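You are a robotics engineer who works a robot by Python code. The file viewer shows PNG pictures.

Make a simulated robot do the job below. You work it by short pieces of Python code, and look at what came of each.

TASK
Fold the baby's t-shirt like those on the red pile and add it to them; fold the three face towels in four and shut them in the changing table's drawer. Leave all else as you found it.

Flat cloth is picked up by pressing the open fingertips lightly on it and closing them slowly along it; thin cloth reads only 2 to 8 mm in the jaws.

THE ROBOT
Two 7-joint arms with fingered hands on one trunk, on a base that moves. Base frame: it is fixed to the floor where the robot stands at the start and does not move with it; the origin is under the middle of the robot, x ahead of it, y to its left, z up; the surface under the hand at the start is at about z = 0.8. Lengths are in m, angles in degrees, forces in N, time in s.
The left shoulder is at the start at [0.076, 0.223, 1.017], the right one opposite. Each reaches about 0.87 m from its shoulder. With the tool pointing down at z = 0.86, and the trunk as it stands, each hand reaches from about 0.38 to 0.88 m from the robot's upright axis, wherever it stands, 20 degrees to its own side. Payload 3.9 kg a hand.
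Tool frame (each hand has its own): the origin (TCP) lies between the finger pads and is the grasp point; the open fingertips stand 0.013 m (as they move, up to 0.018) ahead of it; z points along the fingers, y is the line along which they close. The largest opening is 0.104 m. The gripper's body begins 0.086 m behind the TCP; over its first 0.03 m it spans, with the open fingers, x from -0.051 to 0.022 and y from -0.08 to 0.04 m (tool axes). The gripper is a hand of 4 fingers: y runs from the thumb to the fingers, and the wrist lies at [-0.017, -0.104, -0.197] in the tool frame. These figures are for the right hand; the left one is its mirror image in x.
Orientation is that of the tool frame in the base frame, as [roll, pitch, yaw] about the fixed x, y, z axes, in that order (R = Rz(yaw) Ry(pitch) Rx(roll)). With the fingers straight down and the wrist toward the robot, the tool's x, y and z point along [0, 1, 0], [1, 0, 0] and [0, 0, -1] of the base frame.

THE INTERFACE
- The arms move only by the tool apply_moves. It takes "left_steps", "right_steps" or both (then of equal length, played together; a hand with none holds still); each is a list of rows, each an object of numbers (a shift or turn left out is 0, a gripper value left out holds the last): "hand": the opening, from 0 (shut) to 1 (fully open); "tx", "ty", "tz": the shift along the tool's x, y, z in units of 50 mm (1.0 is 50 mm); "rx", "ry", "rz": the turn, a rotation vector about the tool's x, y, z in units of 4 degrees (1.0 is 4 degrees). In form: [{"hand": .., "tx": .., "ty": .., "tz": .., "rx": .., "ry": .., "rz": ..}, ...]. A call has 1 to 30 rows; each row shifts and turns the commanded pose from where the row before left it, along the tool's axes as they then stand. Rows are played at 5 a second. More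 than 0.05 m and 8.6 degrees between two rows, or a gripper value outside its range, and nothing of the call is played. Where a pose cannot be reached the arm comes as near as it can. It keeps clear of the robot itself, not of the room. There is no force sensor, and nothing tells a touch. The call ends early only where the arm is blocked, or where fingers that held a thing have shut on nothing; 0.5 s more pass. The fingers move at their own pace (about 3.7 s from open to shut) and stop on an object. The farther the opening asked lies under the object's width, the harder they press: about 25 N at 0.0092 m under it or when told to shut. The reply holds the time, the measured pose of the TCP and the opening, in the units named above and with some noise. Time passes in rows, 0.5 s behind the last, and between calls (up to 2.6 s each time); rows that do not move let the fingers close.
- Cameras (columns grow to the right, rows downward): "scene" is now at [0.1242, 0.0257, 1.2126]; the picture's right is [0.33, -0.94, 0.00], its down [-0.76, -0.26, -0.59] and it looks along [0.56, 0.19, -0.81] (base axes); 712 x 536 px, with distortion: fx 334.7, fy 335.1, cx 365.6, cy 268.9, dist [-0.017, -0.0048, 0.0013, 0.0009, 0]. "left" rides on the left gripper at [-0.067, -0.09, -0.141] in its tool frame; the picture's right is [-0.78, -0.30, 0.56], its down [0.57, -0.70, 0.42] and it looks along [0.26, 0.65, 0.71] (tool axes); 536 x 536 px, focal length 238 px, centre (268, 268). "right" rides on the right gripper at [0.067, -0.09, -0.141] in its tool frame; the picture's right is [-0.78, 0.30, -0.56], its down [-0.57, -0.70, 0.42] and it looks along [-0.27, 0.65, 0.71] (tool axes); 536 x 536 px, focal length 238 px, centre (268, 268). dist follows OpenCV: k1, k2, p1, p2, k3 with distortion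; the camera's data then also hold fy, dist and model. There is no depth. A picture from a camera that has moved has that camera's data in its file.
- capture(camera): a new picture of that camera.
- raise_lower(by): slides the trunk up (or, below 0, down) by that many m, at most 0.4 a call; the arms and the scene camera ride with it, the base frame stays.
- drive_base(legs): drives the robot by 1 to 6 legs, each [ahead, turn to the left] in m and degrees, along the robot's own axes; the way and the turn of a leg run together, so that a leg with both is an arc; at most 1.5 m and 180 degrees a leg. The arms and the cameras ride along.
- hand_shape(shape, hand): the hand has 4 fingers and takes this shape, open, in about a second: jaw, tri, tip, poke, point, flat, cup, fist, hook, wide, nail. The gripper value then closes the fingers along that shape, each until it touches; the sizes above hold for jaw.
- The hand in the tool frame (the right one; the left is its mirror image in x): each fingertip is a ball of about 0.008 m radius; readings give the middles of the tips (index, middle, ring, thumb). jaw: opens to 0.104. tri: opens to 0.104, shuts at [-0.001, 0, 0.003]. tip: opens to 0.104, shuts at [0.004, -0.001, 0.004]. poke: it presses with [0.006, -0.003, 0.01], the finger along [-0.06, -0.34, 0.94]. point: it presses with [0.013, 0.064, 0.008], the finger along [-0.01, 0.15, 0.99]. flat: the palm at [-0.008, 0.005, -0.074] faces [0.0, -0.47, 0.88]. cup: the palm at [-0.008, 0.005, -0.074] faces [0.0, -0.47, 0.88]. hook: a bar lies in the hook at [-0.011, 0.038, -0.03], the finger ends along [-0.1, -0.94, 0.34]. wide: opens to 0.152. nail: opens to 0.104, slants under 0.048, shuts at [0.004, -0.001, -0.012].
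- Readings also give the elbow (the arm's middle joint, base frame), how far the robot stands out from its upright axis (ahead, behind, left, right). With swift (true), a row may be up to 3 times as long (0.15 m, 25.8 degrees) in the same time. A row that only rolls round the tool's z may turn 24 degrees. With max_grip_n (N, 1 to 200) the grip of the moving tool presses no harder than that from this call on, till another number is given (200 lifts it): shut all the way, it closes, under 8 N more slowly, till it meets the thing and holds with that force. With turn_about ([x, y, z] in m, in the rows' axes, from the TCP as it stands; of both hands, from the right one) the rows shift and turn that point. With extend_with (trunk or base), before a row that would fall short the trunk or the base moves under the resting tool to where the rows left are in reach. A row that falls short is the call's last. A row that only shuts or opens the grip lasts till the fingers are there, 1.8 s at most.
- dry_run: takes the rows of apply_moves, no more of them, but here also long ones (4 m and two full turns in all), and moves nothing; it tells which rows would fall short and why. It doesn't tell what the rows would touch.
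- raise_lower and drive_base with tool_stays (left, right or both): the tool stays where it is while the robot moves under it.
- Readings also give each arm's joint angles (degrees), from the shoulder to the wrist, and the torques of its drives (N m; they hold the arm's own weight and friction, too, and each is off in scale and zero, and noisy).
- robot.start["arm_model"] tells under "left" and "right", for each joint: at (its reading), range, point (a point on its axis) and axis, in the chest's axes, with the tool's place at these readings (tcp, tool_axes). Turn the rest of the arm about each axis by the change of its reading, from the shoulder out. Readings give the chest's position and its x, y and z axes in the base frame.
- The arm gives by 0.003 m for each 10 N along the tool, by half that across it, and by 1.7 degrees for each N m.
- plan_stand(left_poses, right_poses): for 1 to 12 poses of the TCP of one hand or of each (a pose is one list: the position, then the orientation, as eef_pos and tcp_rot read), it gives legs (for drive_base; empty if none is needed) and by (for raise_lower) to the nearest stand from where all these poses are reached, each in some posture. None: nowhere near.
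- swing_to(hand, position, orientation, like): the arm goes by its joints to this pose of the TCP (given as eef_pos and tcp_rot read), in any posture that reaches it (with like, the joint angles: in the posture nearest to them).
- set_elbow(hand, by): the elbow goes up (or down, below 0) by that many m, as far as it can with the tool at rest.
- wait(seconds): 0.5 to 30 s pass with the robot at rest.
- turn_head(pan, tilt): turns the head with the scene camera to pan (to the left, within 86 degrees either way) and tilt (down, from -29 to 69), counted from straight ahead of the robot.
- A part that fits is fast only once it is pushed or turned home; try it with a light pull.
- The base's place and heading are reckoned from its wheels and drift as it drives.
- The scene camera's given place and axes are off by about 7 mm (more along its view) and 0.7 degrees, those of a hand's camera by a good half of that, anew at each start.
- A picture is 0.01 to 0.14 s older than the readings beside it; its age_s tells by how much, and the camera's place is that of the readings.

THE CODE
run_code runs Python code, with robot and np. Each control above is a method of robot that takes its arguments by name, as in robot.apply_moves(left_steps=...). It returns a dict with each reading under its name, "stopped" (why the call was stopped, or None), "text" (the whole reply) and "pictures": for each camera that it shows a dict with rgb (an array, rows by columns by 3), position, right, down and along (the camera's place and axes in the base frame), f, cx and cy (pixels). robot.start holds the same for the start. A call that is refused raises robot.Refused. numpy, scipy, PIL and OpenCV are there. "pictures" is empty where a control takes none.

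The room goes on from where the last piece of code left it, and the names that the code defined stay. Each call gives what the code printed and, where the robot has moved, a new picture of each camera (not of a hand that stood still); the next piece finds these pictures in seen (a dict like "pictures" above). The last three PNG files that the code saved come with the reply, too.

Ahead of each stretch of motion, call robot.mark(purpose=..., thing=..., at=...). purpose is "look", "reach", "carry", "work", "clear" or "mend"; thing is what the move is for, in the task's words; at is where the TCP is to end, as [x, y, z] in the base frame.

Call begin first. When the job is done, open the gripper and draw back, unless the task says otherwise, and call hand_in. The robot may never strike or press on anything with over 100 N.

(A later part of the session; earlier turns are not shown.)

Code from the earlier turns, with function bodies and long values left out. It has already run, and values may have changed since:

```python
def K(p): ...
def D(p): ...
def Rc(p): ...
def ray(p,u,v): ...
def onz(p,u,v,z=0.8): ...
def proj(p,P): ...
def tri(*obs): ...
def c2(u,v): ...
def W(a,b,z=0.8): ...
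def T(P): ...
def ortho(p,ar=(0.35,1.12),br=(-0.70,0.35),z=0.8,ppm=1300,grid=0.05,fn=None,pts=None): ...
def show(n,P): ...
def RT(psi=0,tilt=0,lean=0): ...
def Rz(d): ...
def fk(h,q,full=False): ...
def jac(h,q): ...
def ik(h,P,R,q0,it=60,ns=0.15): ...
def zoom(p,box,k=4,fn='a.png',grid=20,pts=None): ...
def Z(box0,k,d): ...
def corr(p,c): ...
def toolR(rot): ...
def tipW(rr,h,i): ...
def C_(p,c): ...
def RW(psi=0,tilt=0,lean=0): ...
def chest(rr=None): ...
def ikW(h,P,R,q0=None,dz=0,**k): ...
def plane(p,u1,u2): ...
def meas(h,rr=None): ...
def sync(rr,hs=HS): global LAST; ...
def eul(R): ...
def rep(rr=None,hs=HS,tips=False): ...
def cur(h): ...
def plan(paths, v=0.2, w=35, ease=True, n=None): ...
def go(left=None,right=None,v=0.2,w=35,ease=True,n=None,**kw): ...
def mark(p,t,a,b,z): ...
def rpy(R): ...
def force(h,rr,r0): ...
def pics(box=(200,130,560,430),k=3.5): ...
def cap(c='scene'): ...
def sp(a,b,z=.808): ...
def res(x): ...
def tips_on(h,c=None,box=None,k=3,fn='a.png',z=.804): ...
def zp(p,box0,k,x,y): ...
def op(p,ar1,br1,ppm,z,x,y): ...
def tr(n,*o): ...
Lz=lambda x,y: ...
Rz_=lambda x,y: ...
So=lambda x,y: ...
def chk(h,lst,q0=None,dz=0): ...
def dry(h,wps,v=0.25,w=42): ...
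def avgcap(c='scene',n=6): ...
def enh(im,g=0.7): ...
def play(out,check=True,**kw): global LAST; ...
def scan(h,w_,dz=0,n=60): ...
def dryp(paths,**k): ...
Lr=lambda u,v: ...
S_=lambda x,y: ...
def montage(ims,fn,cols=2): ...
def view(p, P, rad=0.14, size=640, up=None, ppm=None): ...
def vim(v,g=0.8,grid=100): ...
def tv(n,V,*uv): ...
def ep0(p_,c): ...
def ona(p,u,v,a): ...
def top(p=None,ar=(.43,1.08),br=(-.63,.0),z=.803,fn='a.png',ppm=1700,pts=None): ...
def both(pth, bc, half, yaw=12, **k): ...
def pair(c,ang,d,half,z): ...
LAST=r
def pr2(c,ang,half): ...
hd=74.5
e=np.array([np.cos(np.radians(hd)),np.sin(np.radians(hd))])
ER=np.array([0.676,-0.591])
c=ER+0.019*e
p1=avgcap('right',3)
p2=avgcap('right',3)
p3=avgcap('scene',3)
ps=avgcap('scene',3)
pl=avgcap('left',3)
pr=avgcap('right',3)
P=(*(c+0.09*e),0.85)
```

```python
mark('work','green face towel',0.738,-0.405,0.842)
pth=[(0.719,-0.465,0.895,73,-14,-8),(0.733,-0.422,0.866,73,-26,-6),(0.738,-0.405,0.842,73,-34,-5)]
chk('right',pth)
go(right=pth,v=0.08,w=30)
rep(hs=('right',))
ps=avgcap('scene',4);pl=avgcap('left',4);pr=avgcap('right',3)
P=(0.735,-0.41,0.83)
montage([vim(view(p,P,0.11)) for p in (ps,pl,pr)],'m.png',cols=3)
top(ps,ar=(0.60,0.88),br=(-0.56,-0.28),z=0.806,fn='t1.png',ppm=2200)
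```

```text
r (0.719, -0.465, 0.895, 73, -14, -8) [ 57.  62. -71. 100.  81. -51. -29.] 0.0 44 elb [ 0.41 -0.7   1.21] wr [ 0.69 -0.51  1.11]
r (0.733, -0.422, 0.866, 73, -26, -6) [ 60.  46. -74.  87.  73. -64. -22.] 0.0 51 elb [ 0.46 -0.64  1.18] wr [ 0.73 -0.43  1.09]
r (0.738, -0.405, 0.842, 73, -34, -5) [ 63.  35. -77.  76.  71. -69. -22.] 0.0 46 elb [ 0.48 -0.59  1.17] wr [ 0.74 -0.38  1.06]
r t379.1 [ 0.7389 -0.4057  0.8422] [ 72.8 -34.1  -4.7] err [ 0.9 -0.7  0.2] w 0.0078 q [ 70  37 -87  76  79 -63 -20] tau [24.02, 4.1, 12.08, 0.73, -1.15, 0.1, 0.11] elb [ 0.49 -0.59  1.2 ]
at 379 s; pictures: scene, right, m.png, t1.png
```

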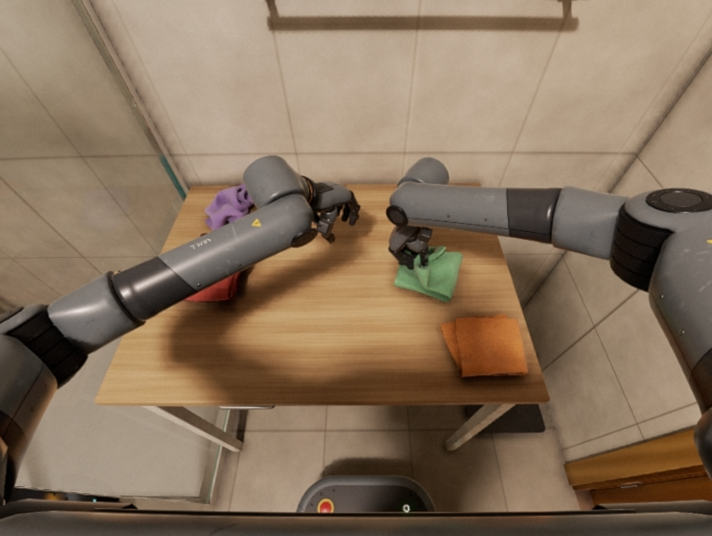

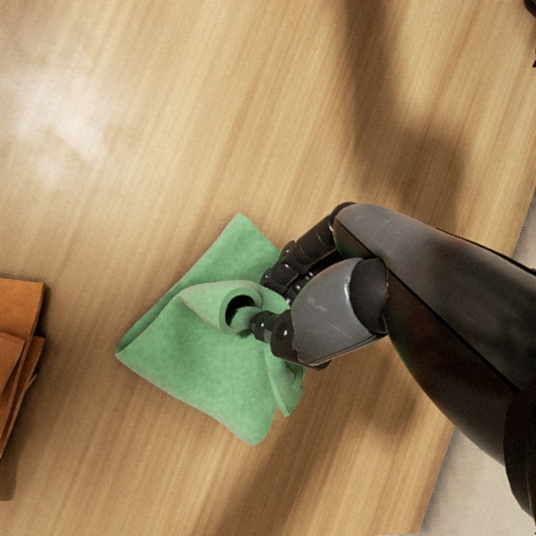

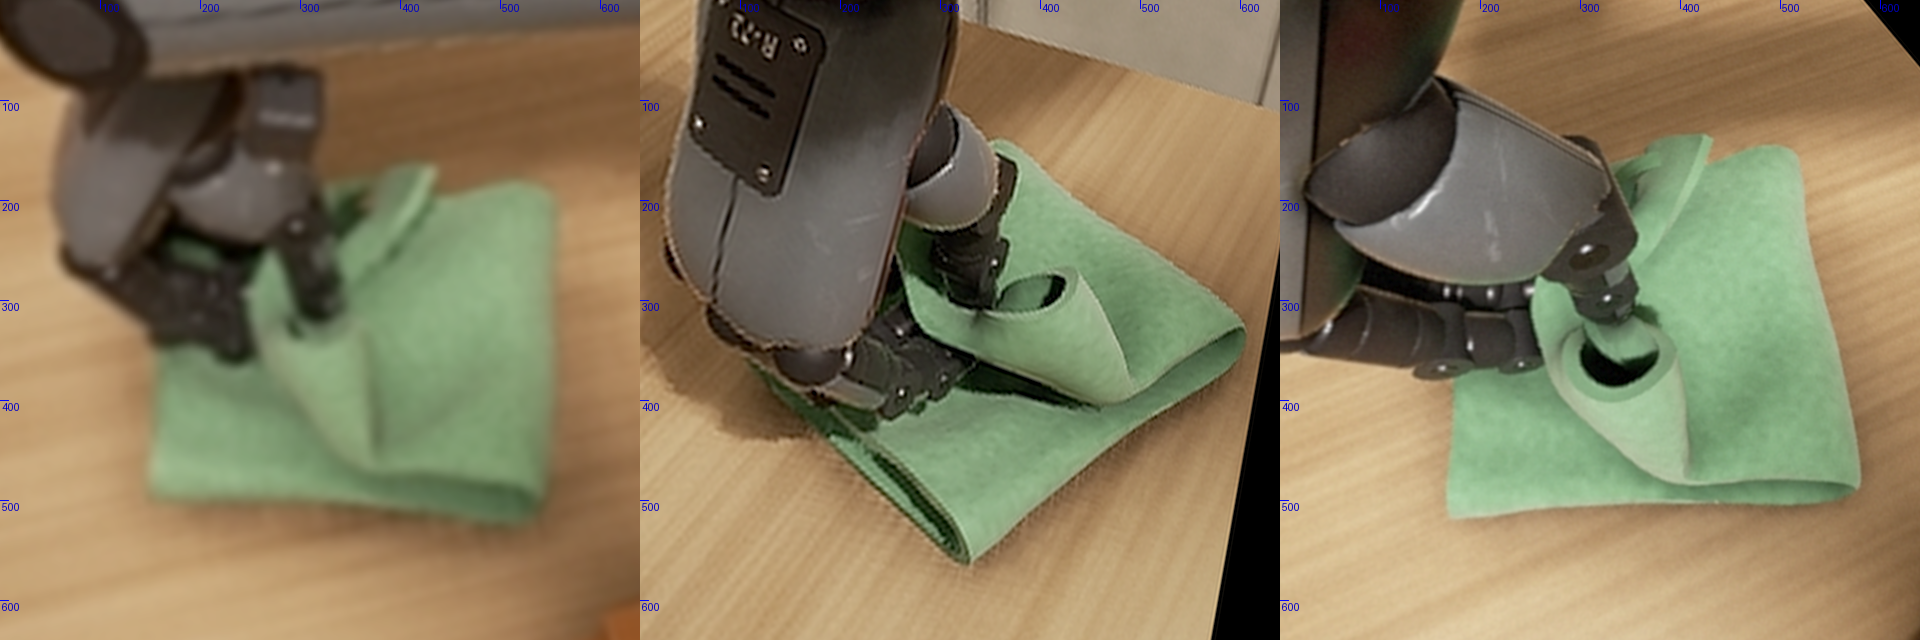

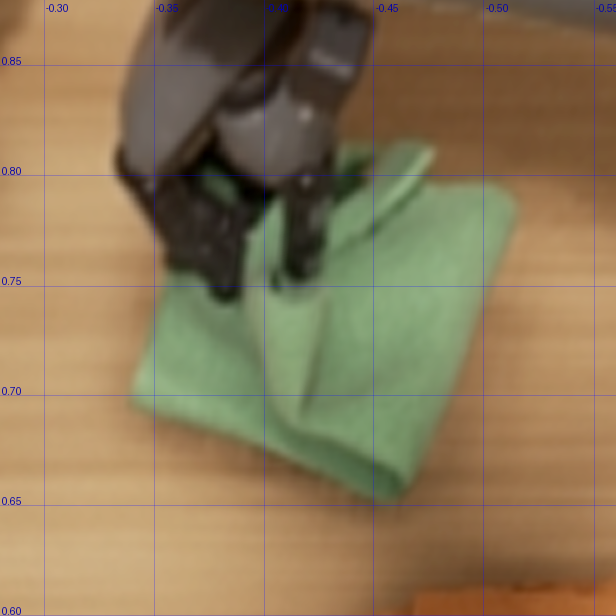

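```python
mark('clear','green face towel',0.77,-0.31,0.87)
go(right=[(0.7395,-0.401,0.838,73,-34,-5,0.14)],n=3,ease=False)
pth=[(0.747,-0.378,0.837,73,-24,-5,0.36),(0.757,-0.345,0.833,73,-6,-5,0.42),(0.766,-0.315,0.840,73,2,-5,0.42),(0.765,-0.315,0.885,73,3,-6,0.42)]
go(right=pth,left=[(0.765,-0.19,0.945,-28,5,0),(0.785,-0.14,0.955,-18,5,0),(0.80,-0.10,0.96,-10,5,0),(0.81,-0.07,0.96,-5,5,0)],v=0.09,w=30)
rep()
ps=avgcap('scene',4);pl=avgcap('left',4);pr=avgcap('right',3)
P=(0.735,-0.41,0.82)
montage([vim(view(p,P,0.11)) for p in (ps,pl,pr)],'m.png',cols=3)
```

```text
l t383.3 [ 0.8102 -0.07    0.9596] [-5.2  4.9 -0.2] err [ 0.2 -0.  -0.4] w 0.042 q [ 36  48 -41  98  31 -61  45] tau [20.01, 5.48, 11.49, 4.29, -1.01, 0.36, 0.03] elb [0.39 0.13 1.11]
r t383.3 [ 0.7653 -0.3165  0.8856] [73.  3. -6.] err [ 0.3 -1.5  0.6] w 0.0426 q [ 61  45 -73  86  88 -37 -30] tau [23.25, 3.59, 14.07, 1.79, -0.69, 0.45, 0.12] elb [ 0.46 -0.63  1.18]
at 383 s; pictures: scene, right, left, m.png
```

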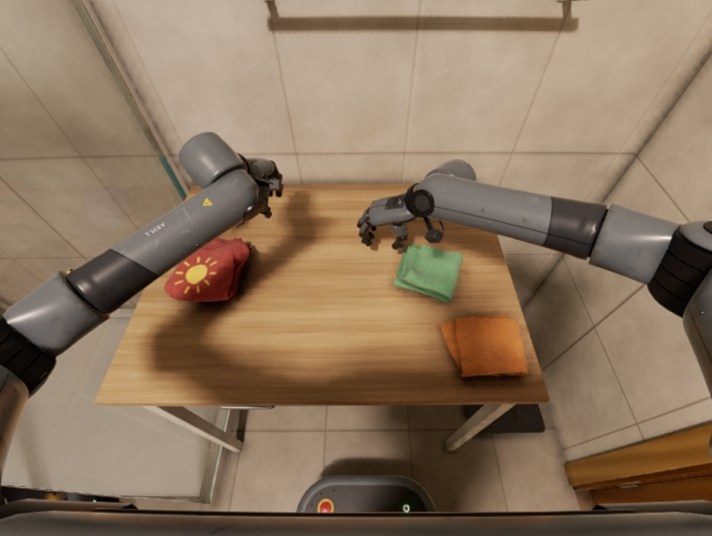

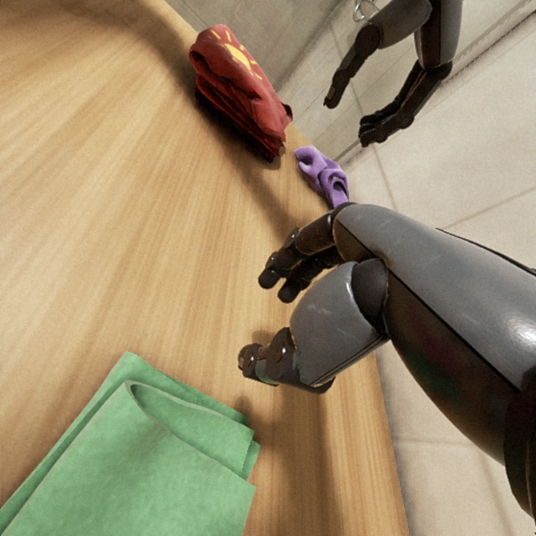

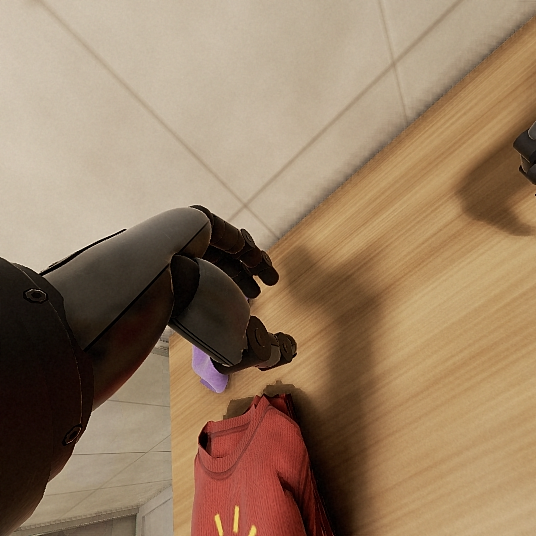

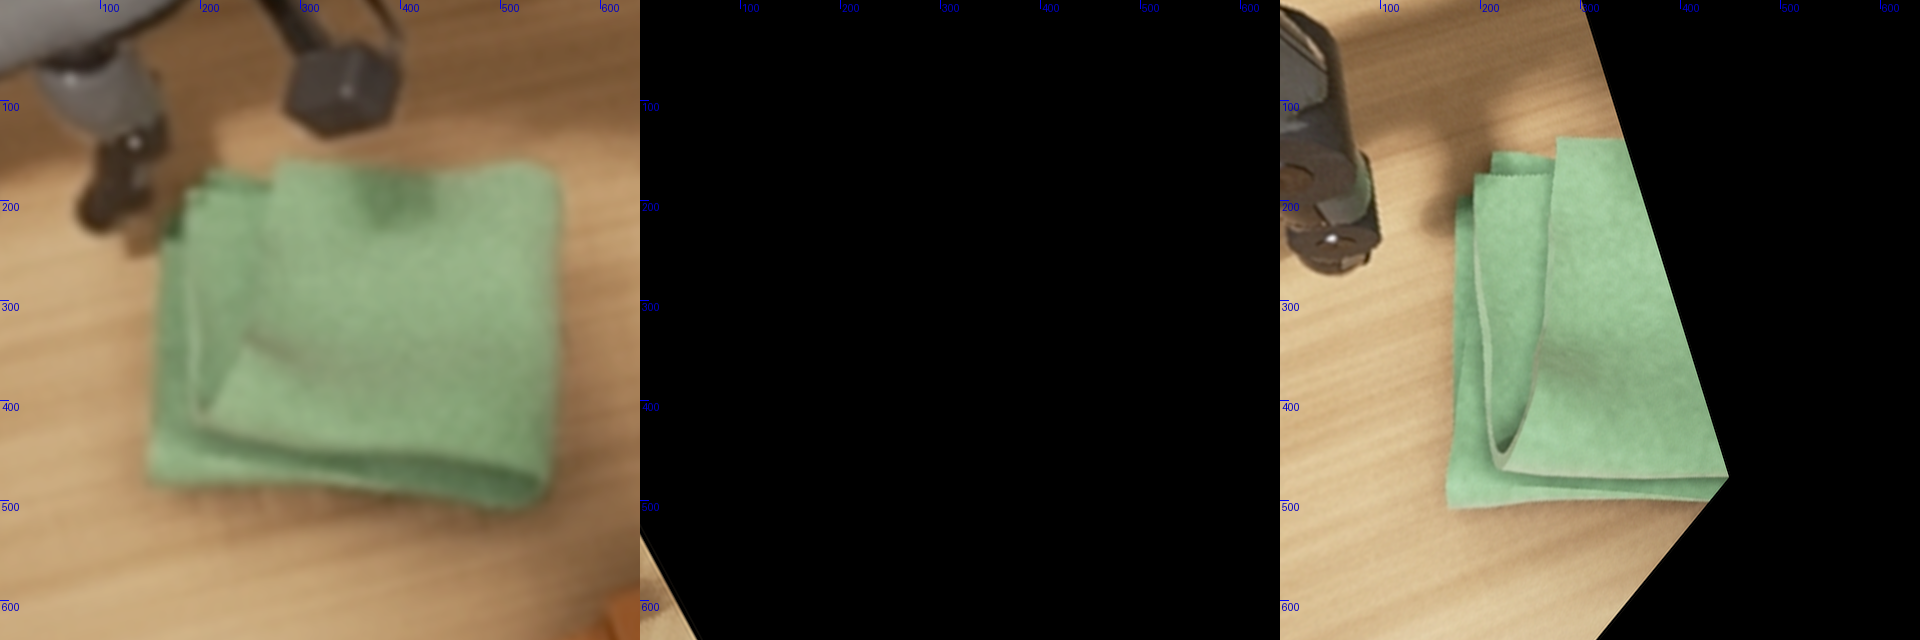

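```python
w_=(0.835,0.075,0.945,8,8,0,0.45)
chk('left',[w_],q0=np.array(LAST['left_joint angles']))
mark('reach','purple face towel',*w_[:3])
go(left=[w_],v=0.2)
rep()
ps=avgcap('scene',4);pl=avgcap('left',6);pr=avgcap('right',6)
P=(0.95,0.07,0.83)
vs,vl,vr=[view(p,P,0.13,size=800) for p in (ps,pl,pr)]
montage([vim(v,g=0.9) for v in (vl,vr)],'m.png',cols=2)
```

```text
l (0.835, 0.075, 0.945, 8, 8, 0, 0.45) [ 31.  55. -36.  89.  31. -53.  47.] 0.0 55 elb [0.36 0.16 1.12] wr [0.7  0.07 1.13]
l t384.8 [0.8349 0.0752 0.9439] [ 8.   8.  -0.3] err [-0.1  0.2 -1.1] w 0.045 q [ 31  54 -35  88  31 -53  46] tau [19.16, 7.25, 12.07, 3.09, -1.04, 0.31, 0.1] elb [0.36 0.16 1.12]
r t384.8 [ 0.7654 -0.3164  0.8854] [73.1  3.  -6. ] err [ 0.4 -1.4  0.4] w 0.0426 q [ 61  44 -73  86  88 -38 -30] tau [23.65, 3.54, 13.57, 2.08, -0.82, 0.49, 0.18] elb [ 0.46 -0.63  1.18]
at 385 s; pictures: scene, left, m.png
```

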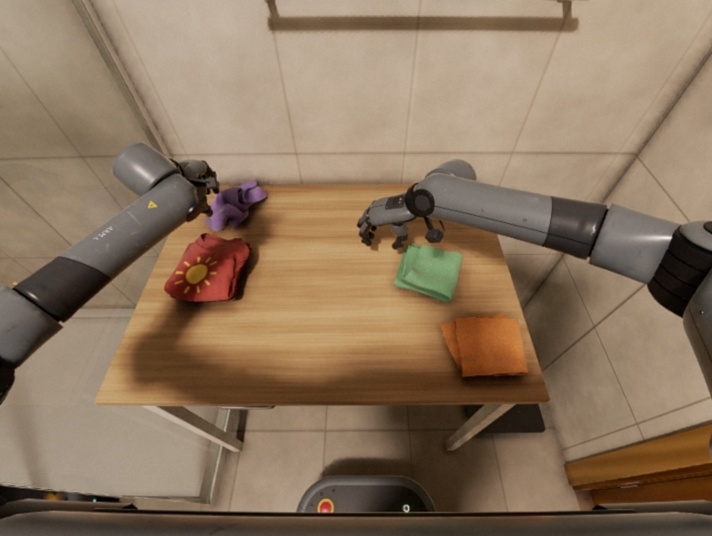

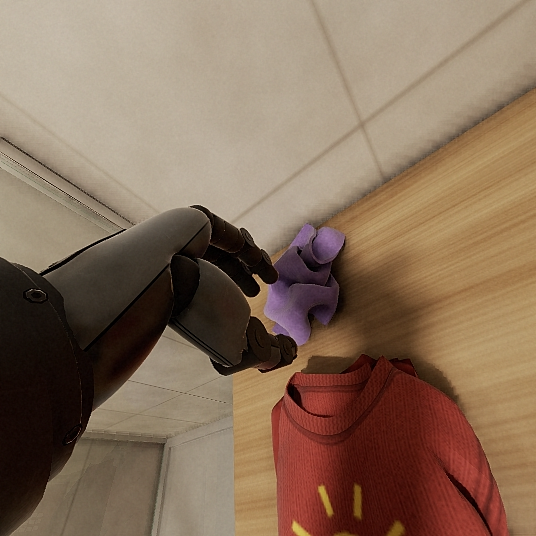

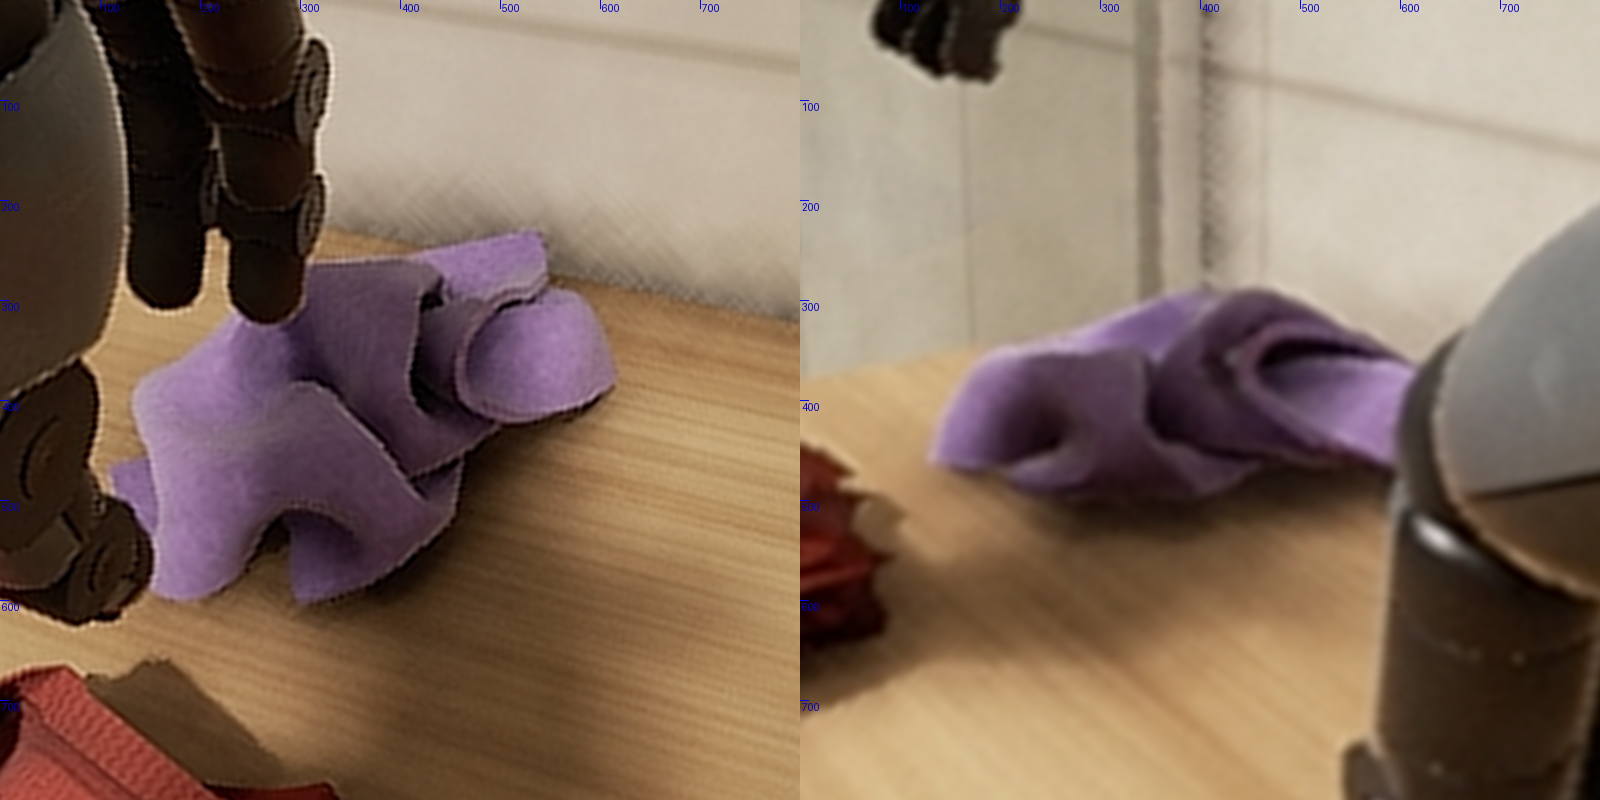

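```python
ps=avgcap('scene',10)
P=(0.905,0.08,0.82)
vs,vl,vr=[view(p,P,0.08) for p in (ps,pl,pr)]
montage([vim(v,g=0.8) for v in (vs,vl,vr)],'m.png',cols=3)
top(pl,ar=(0.80,1.08),br=(-0.04,0.22),z=0.805,fn='t1.png',ppm=2800)
```

```text
at 385 s; pictures: m.png, t1.png
```

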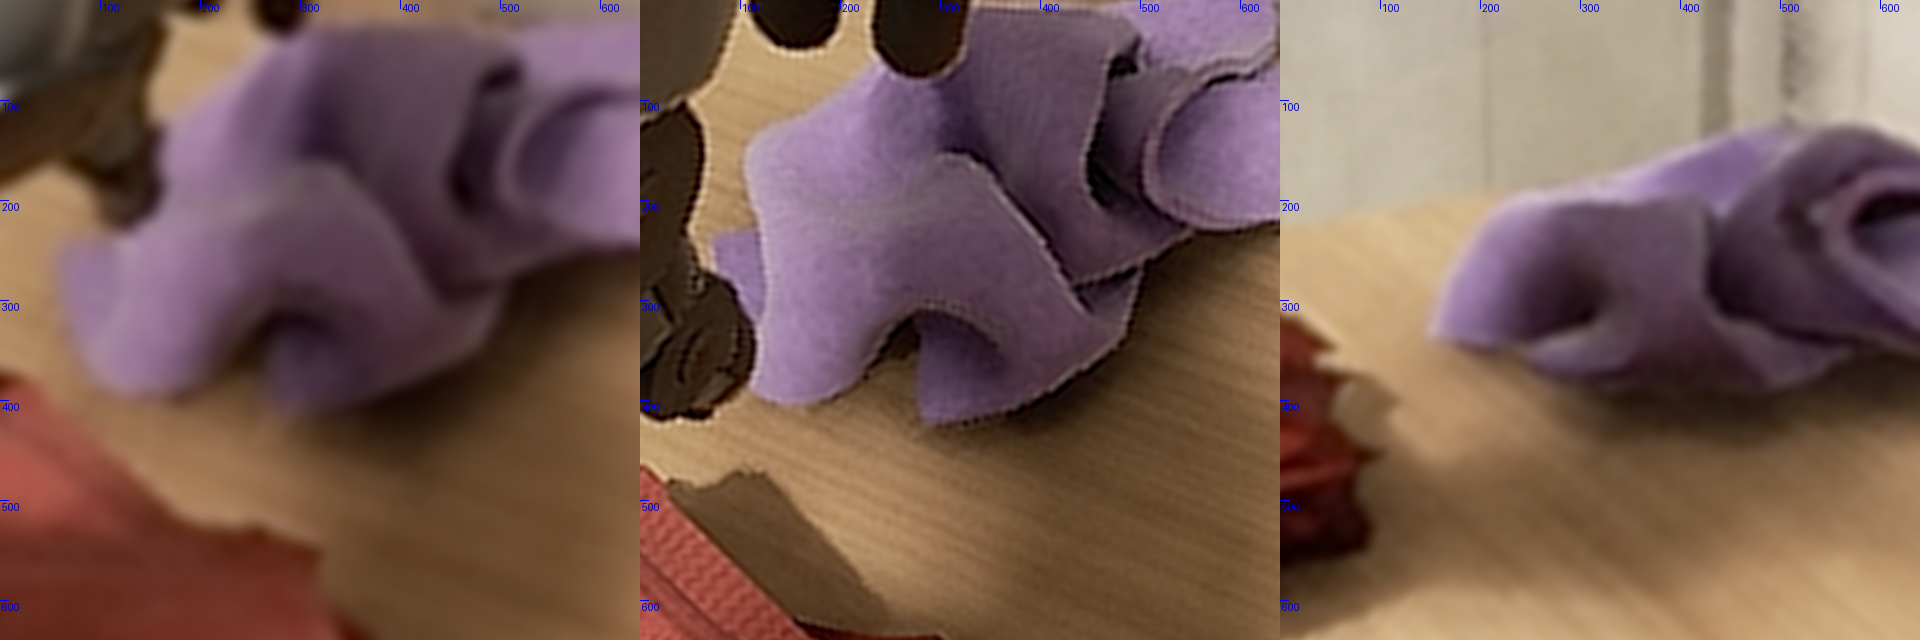

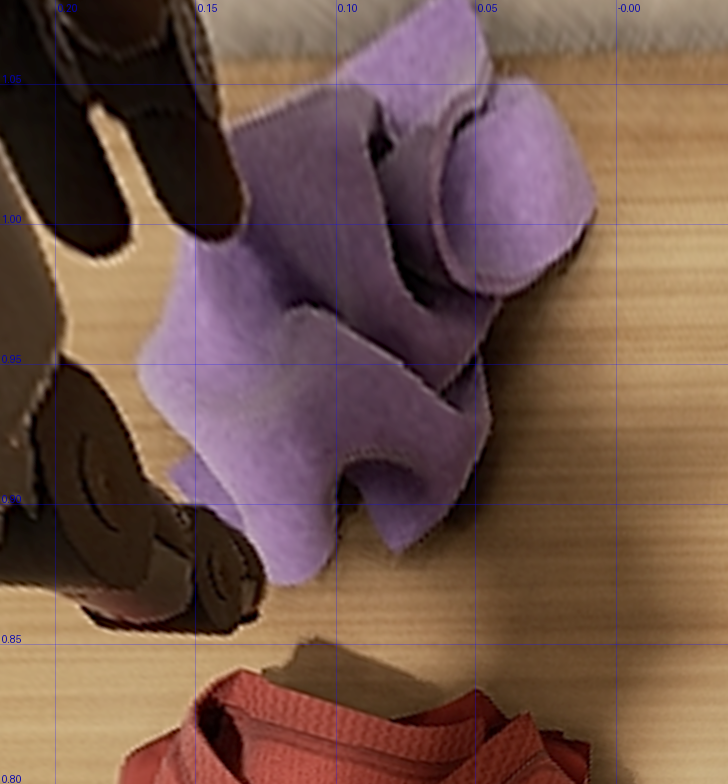

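```python
V=[vs,vl,vr]
tv('K1',V,(272,418),(285,424),(238,368))
tv('arch top',V,(295,315),(290,309),(322,290))
tv('ridge',V,(315,160),(312,153),(425,205))
tv('right edge',V,(483,345),(487,338),(490,385))
tv('lobe',V,(150,396),(160,405),(150,338))
tv('K2',V,(62,250),(73,235),None)
for w_ in [(0.892,0.073,0.814,0,15,0),(0.892,0.073,0.814,-10,15,0),(0.892,0.073,0.814,10,15,0)]:
    dryp({'left':[(0.88,0.073,0.87,*w_[3:]),w_]});chk('left',[w_],q0=np.array(LAST['left_joint angles']))
```

```text
K1 [0.8789 0.0772 0.8112] [0.0024 0.0008 0.0023]
arch top [0.905  0.0864 0.8227] [0.0029 0.0021 0.0046]
ridge [0.9445 0.1015 0.8363] [0.0017 0.002  0.0034]
right edge [0.9292 0.0437 0.809 ] [0.0023 0.0023 0.0035]
lobe [0.8696 0.1072 0.8115] [0.0014 0.0008 0.0011]
K2 [0.9101 0.1593 0.8069] [0.0002 0.0002]
5 every row is in reach
l (0.892, 0.073, 0.814, 0, 15, 0) [ 37.  37. -44.  51.  27. -21.  37.] 0.0 49 elb [0.41 0.09 1.08] wr [0.74 0.09 0.98]
6 every row is in reach
l (0.892, 0.073, 0.814, -10, 15, 0) [ 43.  42. -55.  51.  59. -15.  11.] 0.0 49 elb [0.42 0.1  1.11] wr [0.75 0.12 0.98]
5 every row is in reach
l (0.892, 0.073, 0.814, 10, 15, 0) [ 36.  33. -40.  50.   9. -27.  55.] 0.0 48 elb [0.4  0.07 1.07] wr [0.74 0.06 0.98]
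at 385 s; pictures: scene
```

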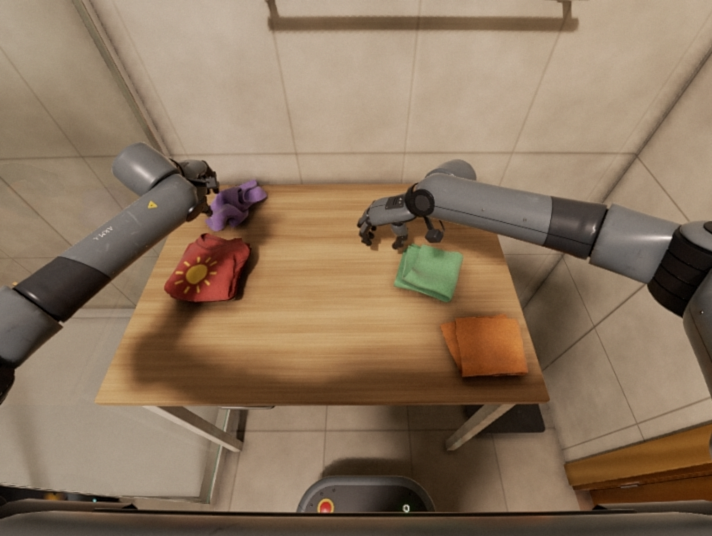

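```python
mark('reach','purple face towel',0.893,0.069,0.8135)
go(left=[(0.887,0.069,0.875,2,7,0,0.39),(0.893,0.069,0.8135,0,7,0,0.39)],v=0.10)
rep(hs=('left',))
p1=avgcap('left',3);p0=avgcap('right',3)
go(left=[(0.894,0.069,0.8130,0,6,0,0.0)],n=8,ease=False,max_grip_n=18)
rep(hs=('left',))
p2=avgcap('left',3);p3=avgcap('right',3)
P=(0.893,0.07,0.825)
montage([vim(view(p,P,0.08)) for p in (p1,p0,p2,p3)],'m.png',cols=2)
```

```text
l t387.1 [0.8951 0.0676 0.8202] [-0.4  8.1 -0.1] err [ 2.1 -1.4  6.7] w 0.0408 q [ 43  36 -45  47  42 -29  24] tau [13.64, 4.54, 4.19, 1.67, -0.04, -0.51, 0.04] elb [0.43 0.07 1.1 ]
l t389.2 [0.8981 0.0669 0.8205] [-0.1  7.3 -0.2] err [ 4.1 -2.1  7.5] w 0.0174 q [ 44  35 -45  45  44 -30  22] tau [10.61, 3.87, 2.55, 0.17, 0.36, -1.37, -0.04] elb [0.44 0.07 1.1 ]
at 389 s; pictures: scene, left, m.png
```

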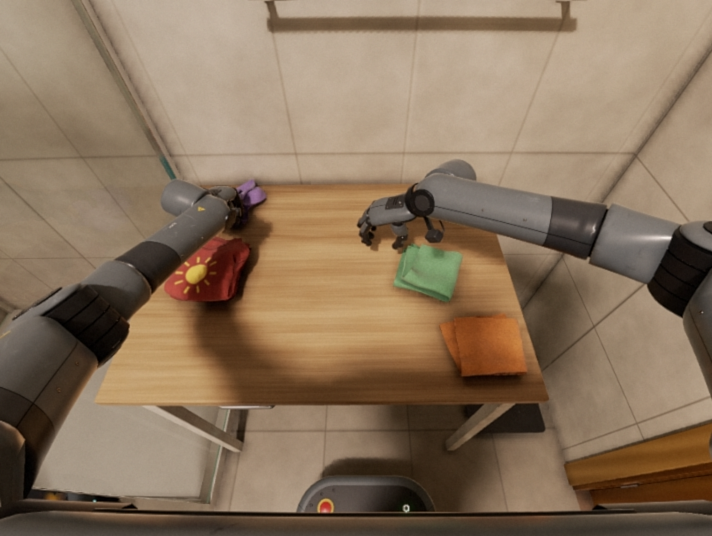

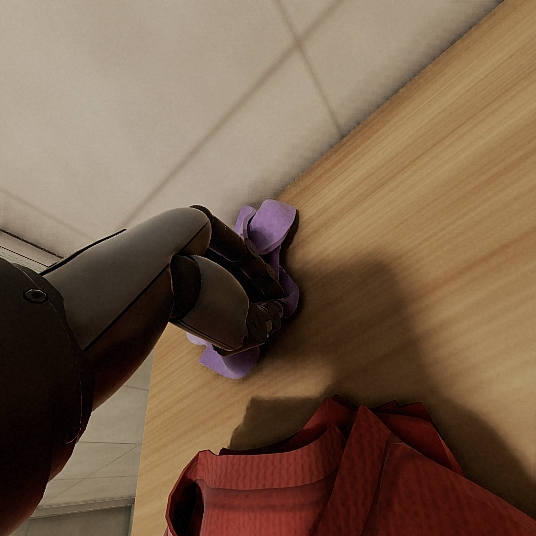

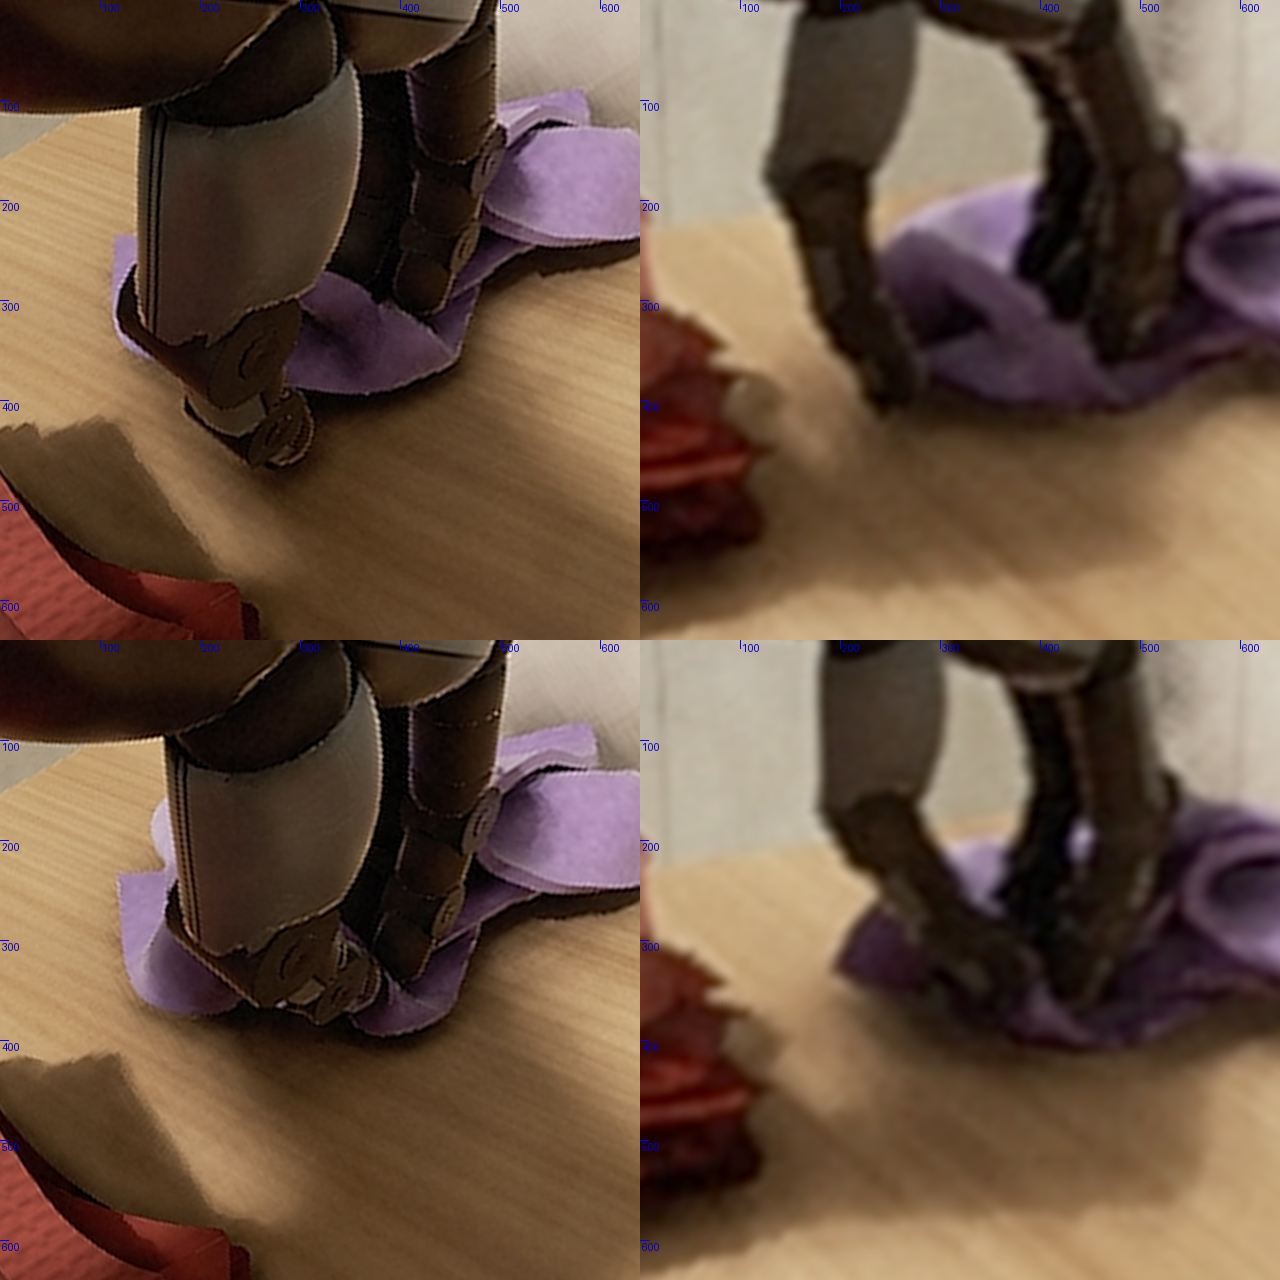

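```python
Lp=[(0.897,0.055,0.86,-2,7,0),(0.895,-0.04,0.94,-8,8,0),(0.87,-0.17,0.99,-15,8,0)]
Rp=[(0.76,-0.35,0.905,68,3,-5),(0.74,-0.43,0.94,52,4,-2),(0.72,-0.52,0.95,38,5,0)]
mark('carry','purple face towel',*Lp[-1][:3])
go(left=Lp,right=Rp,v=0.14)
rep()
ps=avgcap('scene',3);pl=avgcap('left',3);pr=avgcap('right',3)
P=(0.90,-0.12,0.88)
vs,vl,vr=[view(p,P,0.18) for p in (ps,pl,pr)]
montage([vim(v) for v in (vs,vl,vr)],'m.png',cols=3)
```

```text
l t392.3 [ 0.8693 -0.1709  0.9905] [-15.3   8.1  -0.1] err [-0.7 -0.9  0.5] w 0.0063 q [ 50  36 -47  83  35 -57  37] tau [22.77, 3.77, 11.83, 4.21, -0.95, 0.41, 0.09] elb [0.45 0.07 1.13]
r t392.3 [ 0.7202 -0.5209  0.9501] [38.   5.  -0.1] err [ 0.2 -0.9  0.1] w 0.0426 q [ 49  82 -68 113  75 -28   9] tau [17.25, 6.32, 13.98, 0.47, -1.03, 0.54, 0.13] elb [ 0.34 -0.76  1.25]
at 393 s; pictures: scene, right, left, m.png
```

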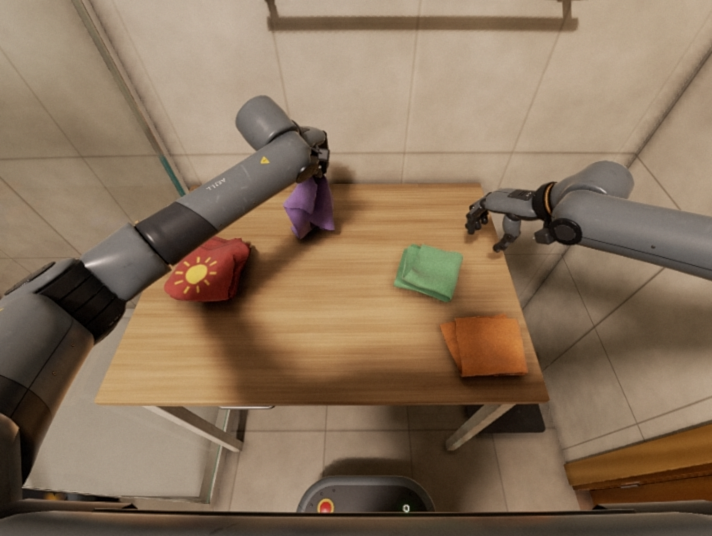

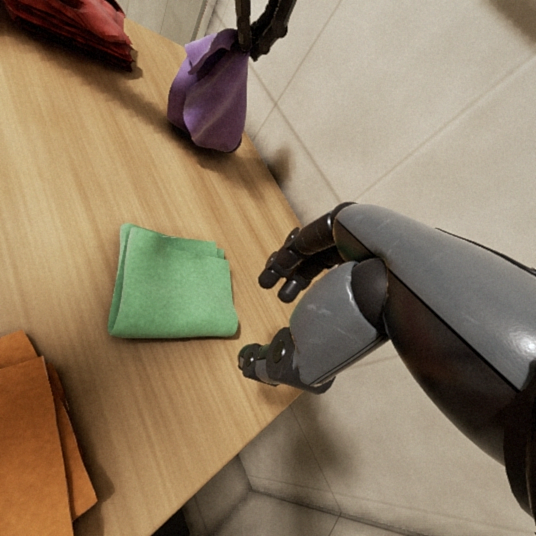

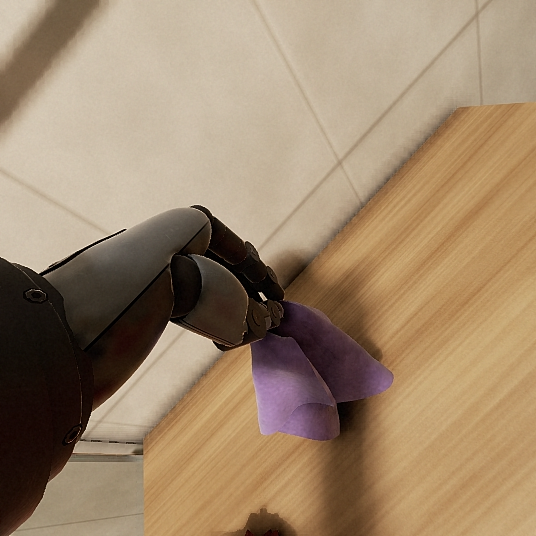

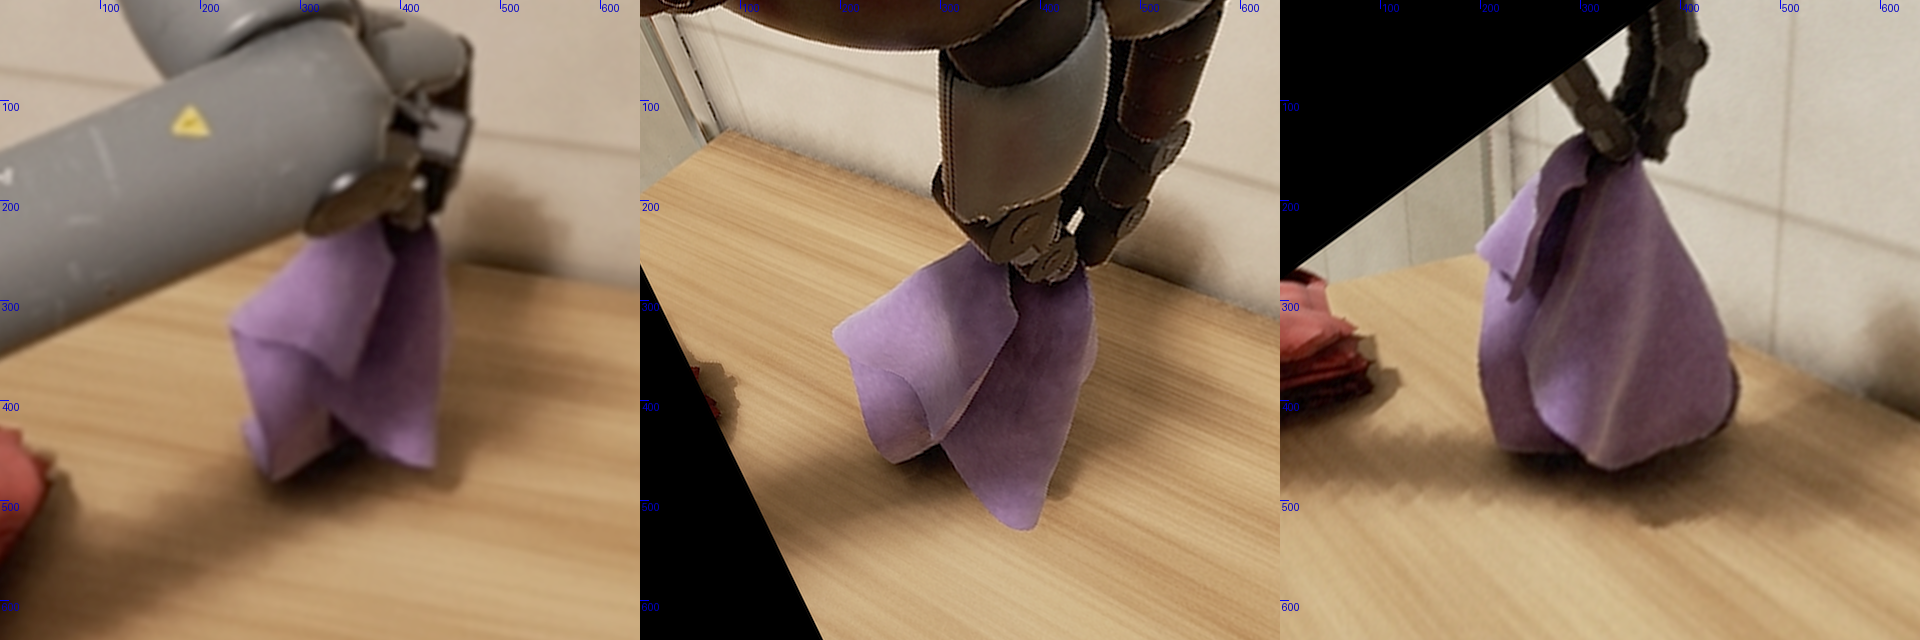

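```python
ps=avgcap('scene',6);pl=avgcap('left',4);pr=avgcap('right',4)
P=(0.86,-0.15,0.90)
vs,vl,vr=[view(p,P,0.12) for p in (ps,pl,pr)]
montage([vim(v) for v in (vs,vl,vr)],'m.png',cols=3)
q0=np.array(LAST['right_joint angles'])
for w_ in [(0.70,-0.30,1.02,-30,0,-65),(0.77,-0.19,0.99,-30,0,-65),(0.77,-0.19,0.99,-10,0,-60),(0.77,-0.19,0.99,-30,0,-45)]:
    chk('right',[w_]); print(np.round([T(RW(*w_[3:])[:,i]) for i in range(3)],2))
```

```text
r (0.7, -0.3, 1.02, -30, 0, -65) [  98.   -9. -120.   45.   87. -115.   69.] 0.003 0 elb [ 0.48 -0.34  1.25] wr [ 0.7  -0.1   1.12]
[[ 0.21  0.37 -0.91]
 [ 0.87 -0.5   0.  ]
 [-0.45 -0.78 -0.42]]
r (0.77, -0.19, 0.99, -30, 0, -65) [ 100.  -15. -122.   33.   90. -110.   66.] 0.137 5 elb [ 0.46 -0.31  1.25] wr [ 0.7  -0.07  1.16]
[[ 0.21  0.37 -0.91]
 [ 0.87 -0.5   0.  ]
 [-0.45 -0.78 -0.42]]
r (0.77, -0.19, 0.99, -10, 0, -60) [ 100.  -19. -131.   35.   87.  -95.   61.] 0.059 4 elb [ 0.45 -0.3   1.24] wr [ 0.67 -0.06  1.12]
[[ 0.09  0.49 -0.87]
 [ 0.98 -0.17  0.  ]
 [-0.15 -0.85 -0.5 ]]
r (0.77, -0.19, 0.99, -30, 0, -45) [ 100.  -14. -116.   34.   89. -100.   77.] 0.072 9 elb [ 0.46 -0.31  1.25] wr [ 0.7  -0.07  1.17]
[[ 0.35  0.61 -0.71]
 [ 0.87 -0.5   0.  ]
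 [-0.35 -0.61 -0.71]]
at 393 s; pictures: m.png
```

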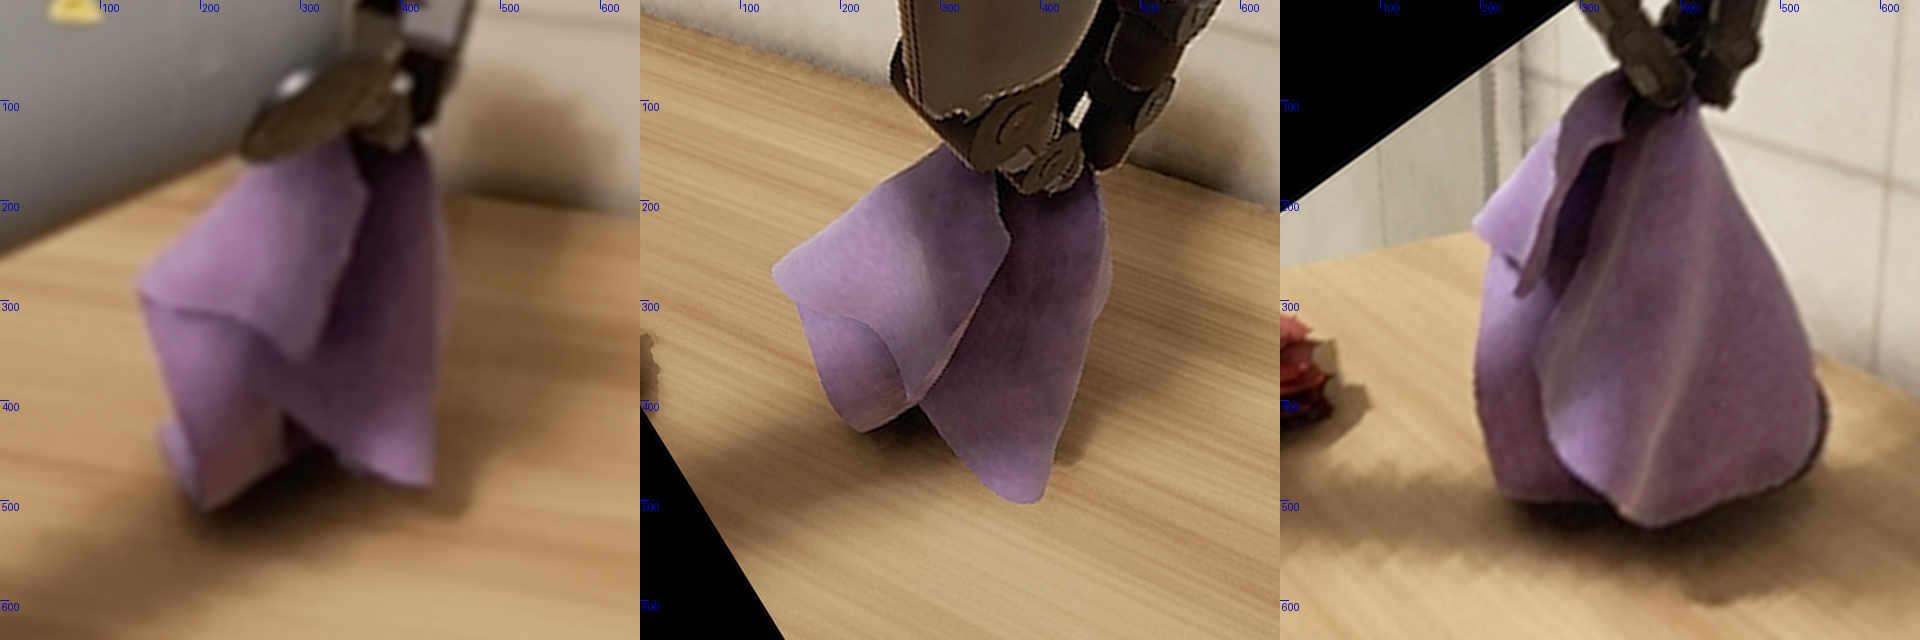

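```python
V=[vs,vl,vr]
Q1=tv('Q1',V,(302,362),(272,403),(242,296))
E1=tv('edge kink',V,(366,192),(371,240),(322,142))
F1=tv('left fold',V,(138,282),(132,268),(193,222))
M1=tv('mid lower edge',V,(255,322),(222,320),(226,258))
tv('right bottom',V,(430,487),(395,503),(365,527))
tv('left bottom',V,(205,510),(222,432),(225,495))
for w_ in [(0.70,-0.30,1.02,-30,0,65),(0.77,-0.19,0.99,-30,0,65),(0.77,-0.19,0.99,-10,0,60),(0.77,-0.19,0.99,-30,0,45)]:
    chk('right',[w_]); print(np.round([T(RW(*w_[3:])[:,i]) for i in range(3)],2).tolist())
```

```text
Q1 [ 0.8195 -0.1534  0.9172] [0.0016 0.0034 0.0045]
edge kink [ 0.848  -0.1696  0.9739] [0.0009 0.001  0.0004]
left fold [ 0.8397 -0.0873  0.925 ] [0.0009 0.0016 0.0017]
mid lower edge [ 0.8318 -0.1295  0.9237] [0.0034 0.0031 0.0004]
right bottom [ 0.8342 -0.2011  0.8432] [0.0038 0.0089 0.0086]
left bottom [ 0.8344 -0.1111  0.8141] [0.0022 0.0035 0.0041]
r (0.7, -0.3, 1.02, -30, 0, 65) [ -1.  16. -33. 120. -11. -44.  99.] 0.0 24 elb [ 0.23 -0.56  0.97] wr [ 0.52 -0.41  1.09]
[[0.21, 0.37, 0.91], [0.87, -0.5, 0.0], [0.45, 0.78, -0.42]]
r (0.77, -0.19, 0.99, -30, 0, 65) [ 15.   3. -38.  92. -24. -39. 112.] 0.0 26 elb [ 0.31 -0.49  0.98] wr [ 0.59 -0.3   1.06]
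[[0.21, 0.37, 0.91], [0.87, -0.5, 0.0], [0.45, 0.78, -0.42]]
r (0.77, -0.19, 0.99, -10, 0, 60) [ 27.  19. -42.  96.  15. -36.  90.] 0.0 42 elb [ 0.36 -0.56  1.02] wr [ 0.64 -0.35  1.07]
[[0.09, 0.49, 0.87], [0.98, -0.17, 0.0], [0.15, 0.85, -0.5]]
r (0.77, -0.19, 0.99, -30, 0, 45) [ 30.  10. -46.  94. -10. -65. 108.] 0.0 33 elb [ 0.38 -0.51  1.02] wr [ 0.6  -0.27  1.12]
[[0.35, 0.61, 0.71], [0.87, -0.5, 0.0], [0.35, 0.61, -0.71]]
at 393 s; pictures: none, as the robot has not moved
```

```python
pth=[(0.81,-0.172,0.995,-15,10,0),(0.72,-0.175,0.945,-15,14,0),(0.645,-0.175,0.89,-15,18,0),(0.648,-0.178,0.855,-15,12,0),(0.668,-0.183,0.830,-15,6,0)]
chk('left',pth,q0=np.array(LAST['left_joint angles']))
mark('carry','purple face towel',*pth[-1][:3])
go(left=pth,v=0.14)
rep(hs=('left',))
ps=avgcap('scene',3);pl=avgcap('left',3);pr=avgcap('right',3)
P=(0.72,-0.17,0.82)
vs,vl,vr=[view(p,P,0.18) for p in (ps,pl,pr)]
montage([vim(v) for v in (vs,vl,vr)],'m.png',cols=3)
```

```text
l (0.81, -0.172, 0.995, -15, 10, 0) [ 43.  44. -48. 101.  29. -60.  46.] 0.0 43 elb [0.42 0.11 1.12] wr [ 0.68 -0.12  1.17]
l (0.72, -0.175, 0.945, -15, 14, 0) [ 26.  48. -50. 116.  10. -58.  56.] 0.0 28 elb [0.35 0.14 1.08] wr [ 0.58 -0.12  1.11]
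l (0.645, -0.175, 0.89, -15, 18, 0) [  9.  47. -51. 121. -12. -51.  63.] 0.0 23 elb [0.27 0.15 1.05] wr [ 0.49 -0.12  1.04]
l (0.648, -0.178, 0.855, -15, 12, 0) [ 11.  44. -53. 116.  -6. -53.  59.] 0.0 28 elb [0.28 0.13 1.04] wr [ 0.51 -0.12  1.03]
l (0.668, -0.183, 0.83, -15, 6, 0) [ 17.  41. -54. 109.   3. -55.  55.] 0.0 35 elb [0.31 0.12 1.04] wr [ 0.55 -0.13  1.01]
l t396.1 [ 0.6669 -0.1835  0.8304] [-15.    6.3  -0.1] err [-1.1 -0.5  0.4] w 0.0063 q [ 17  41 -55 109   2 -55  56] tau [11.91, 2.31, 9.56, 6.04, -0.9, 0.32, -0.02] elb [0.31 0.12 1.04]
at 396 s; pictures: scene, left, m.png
```

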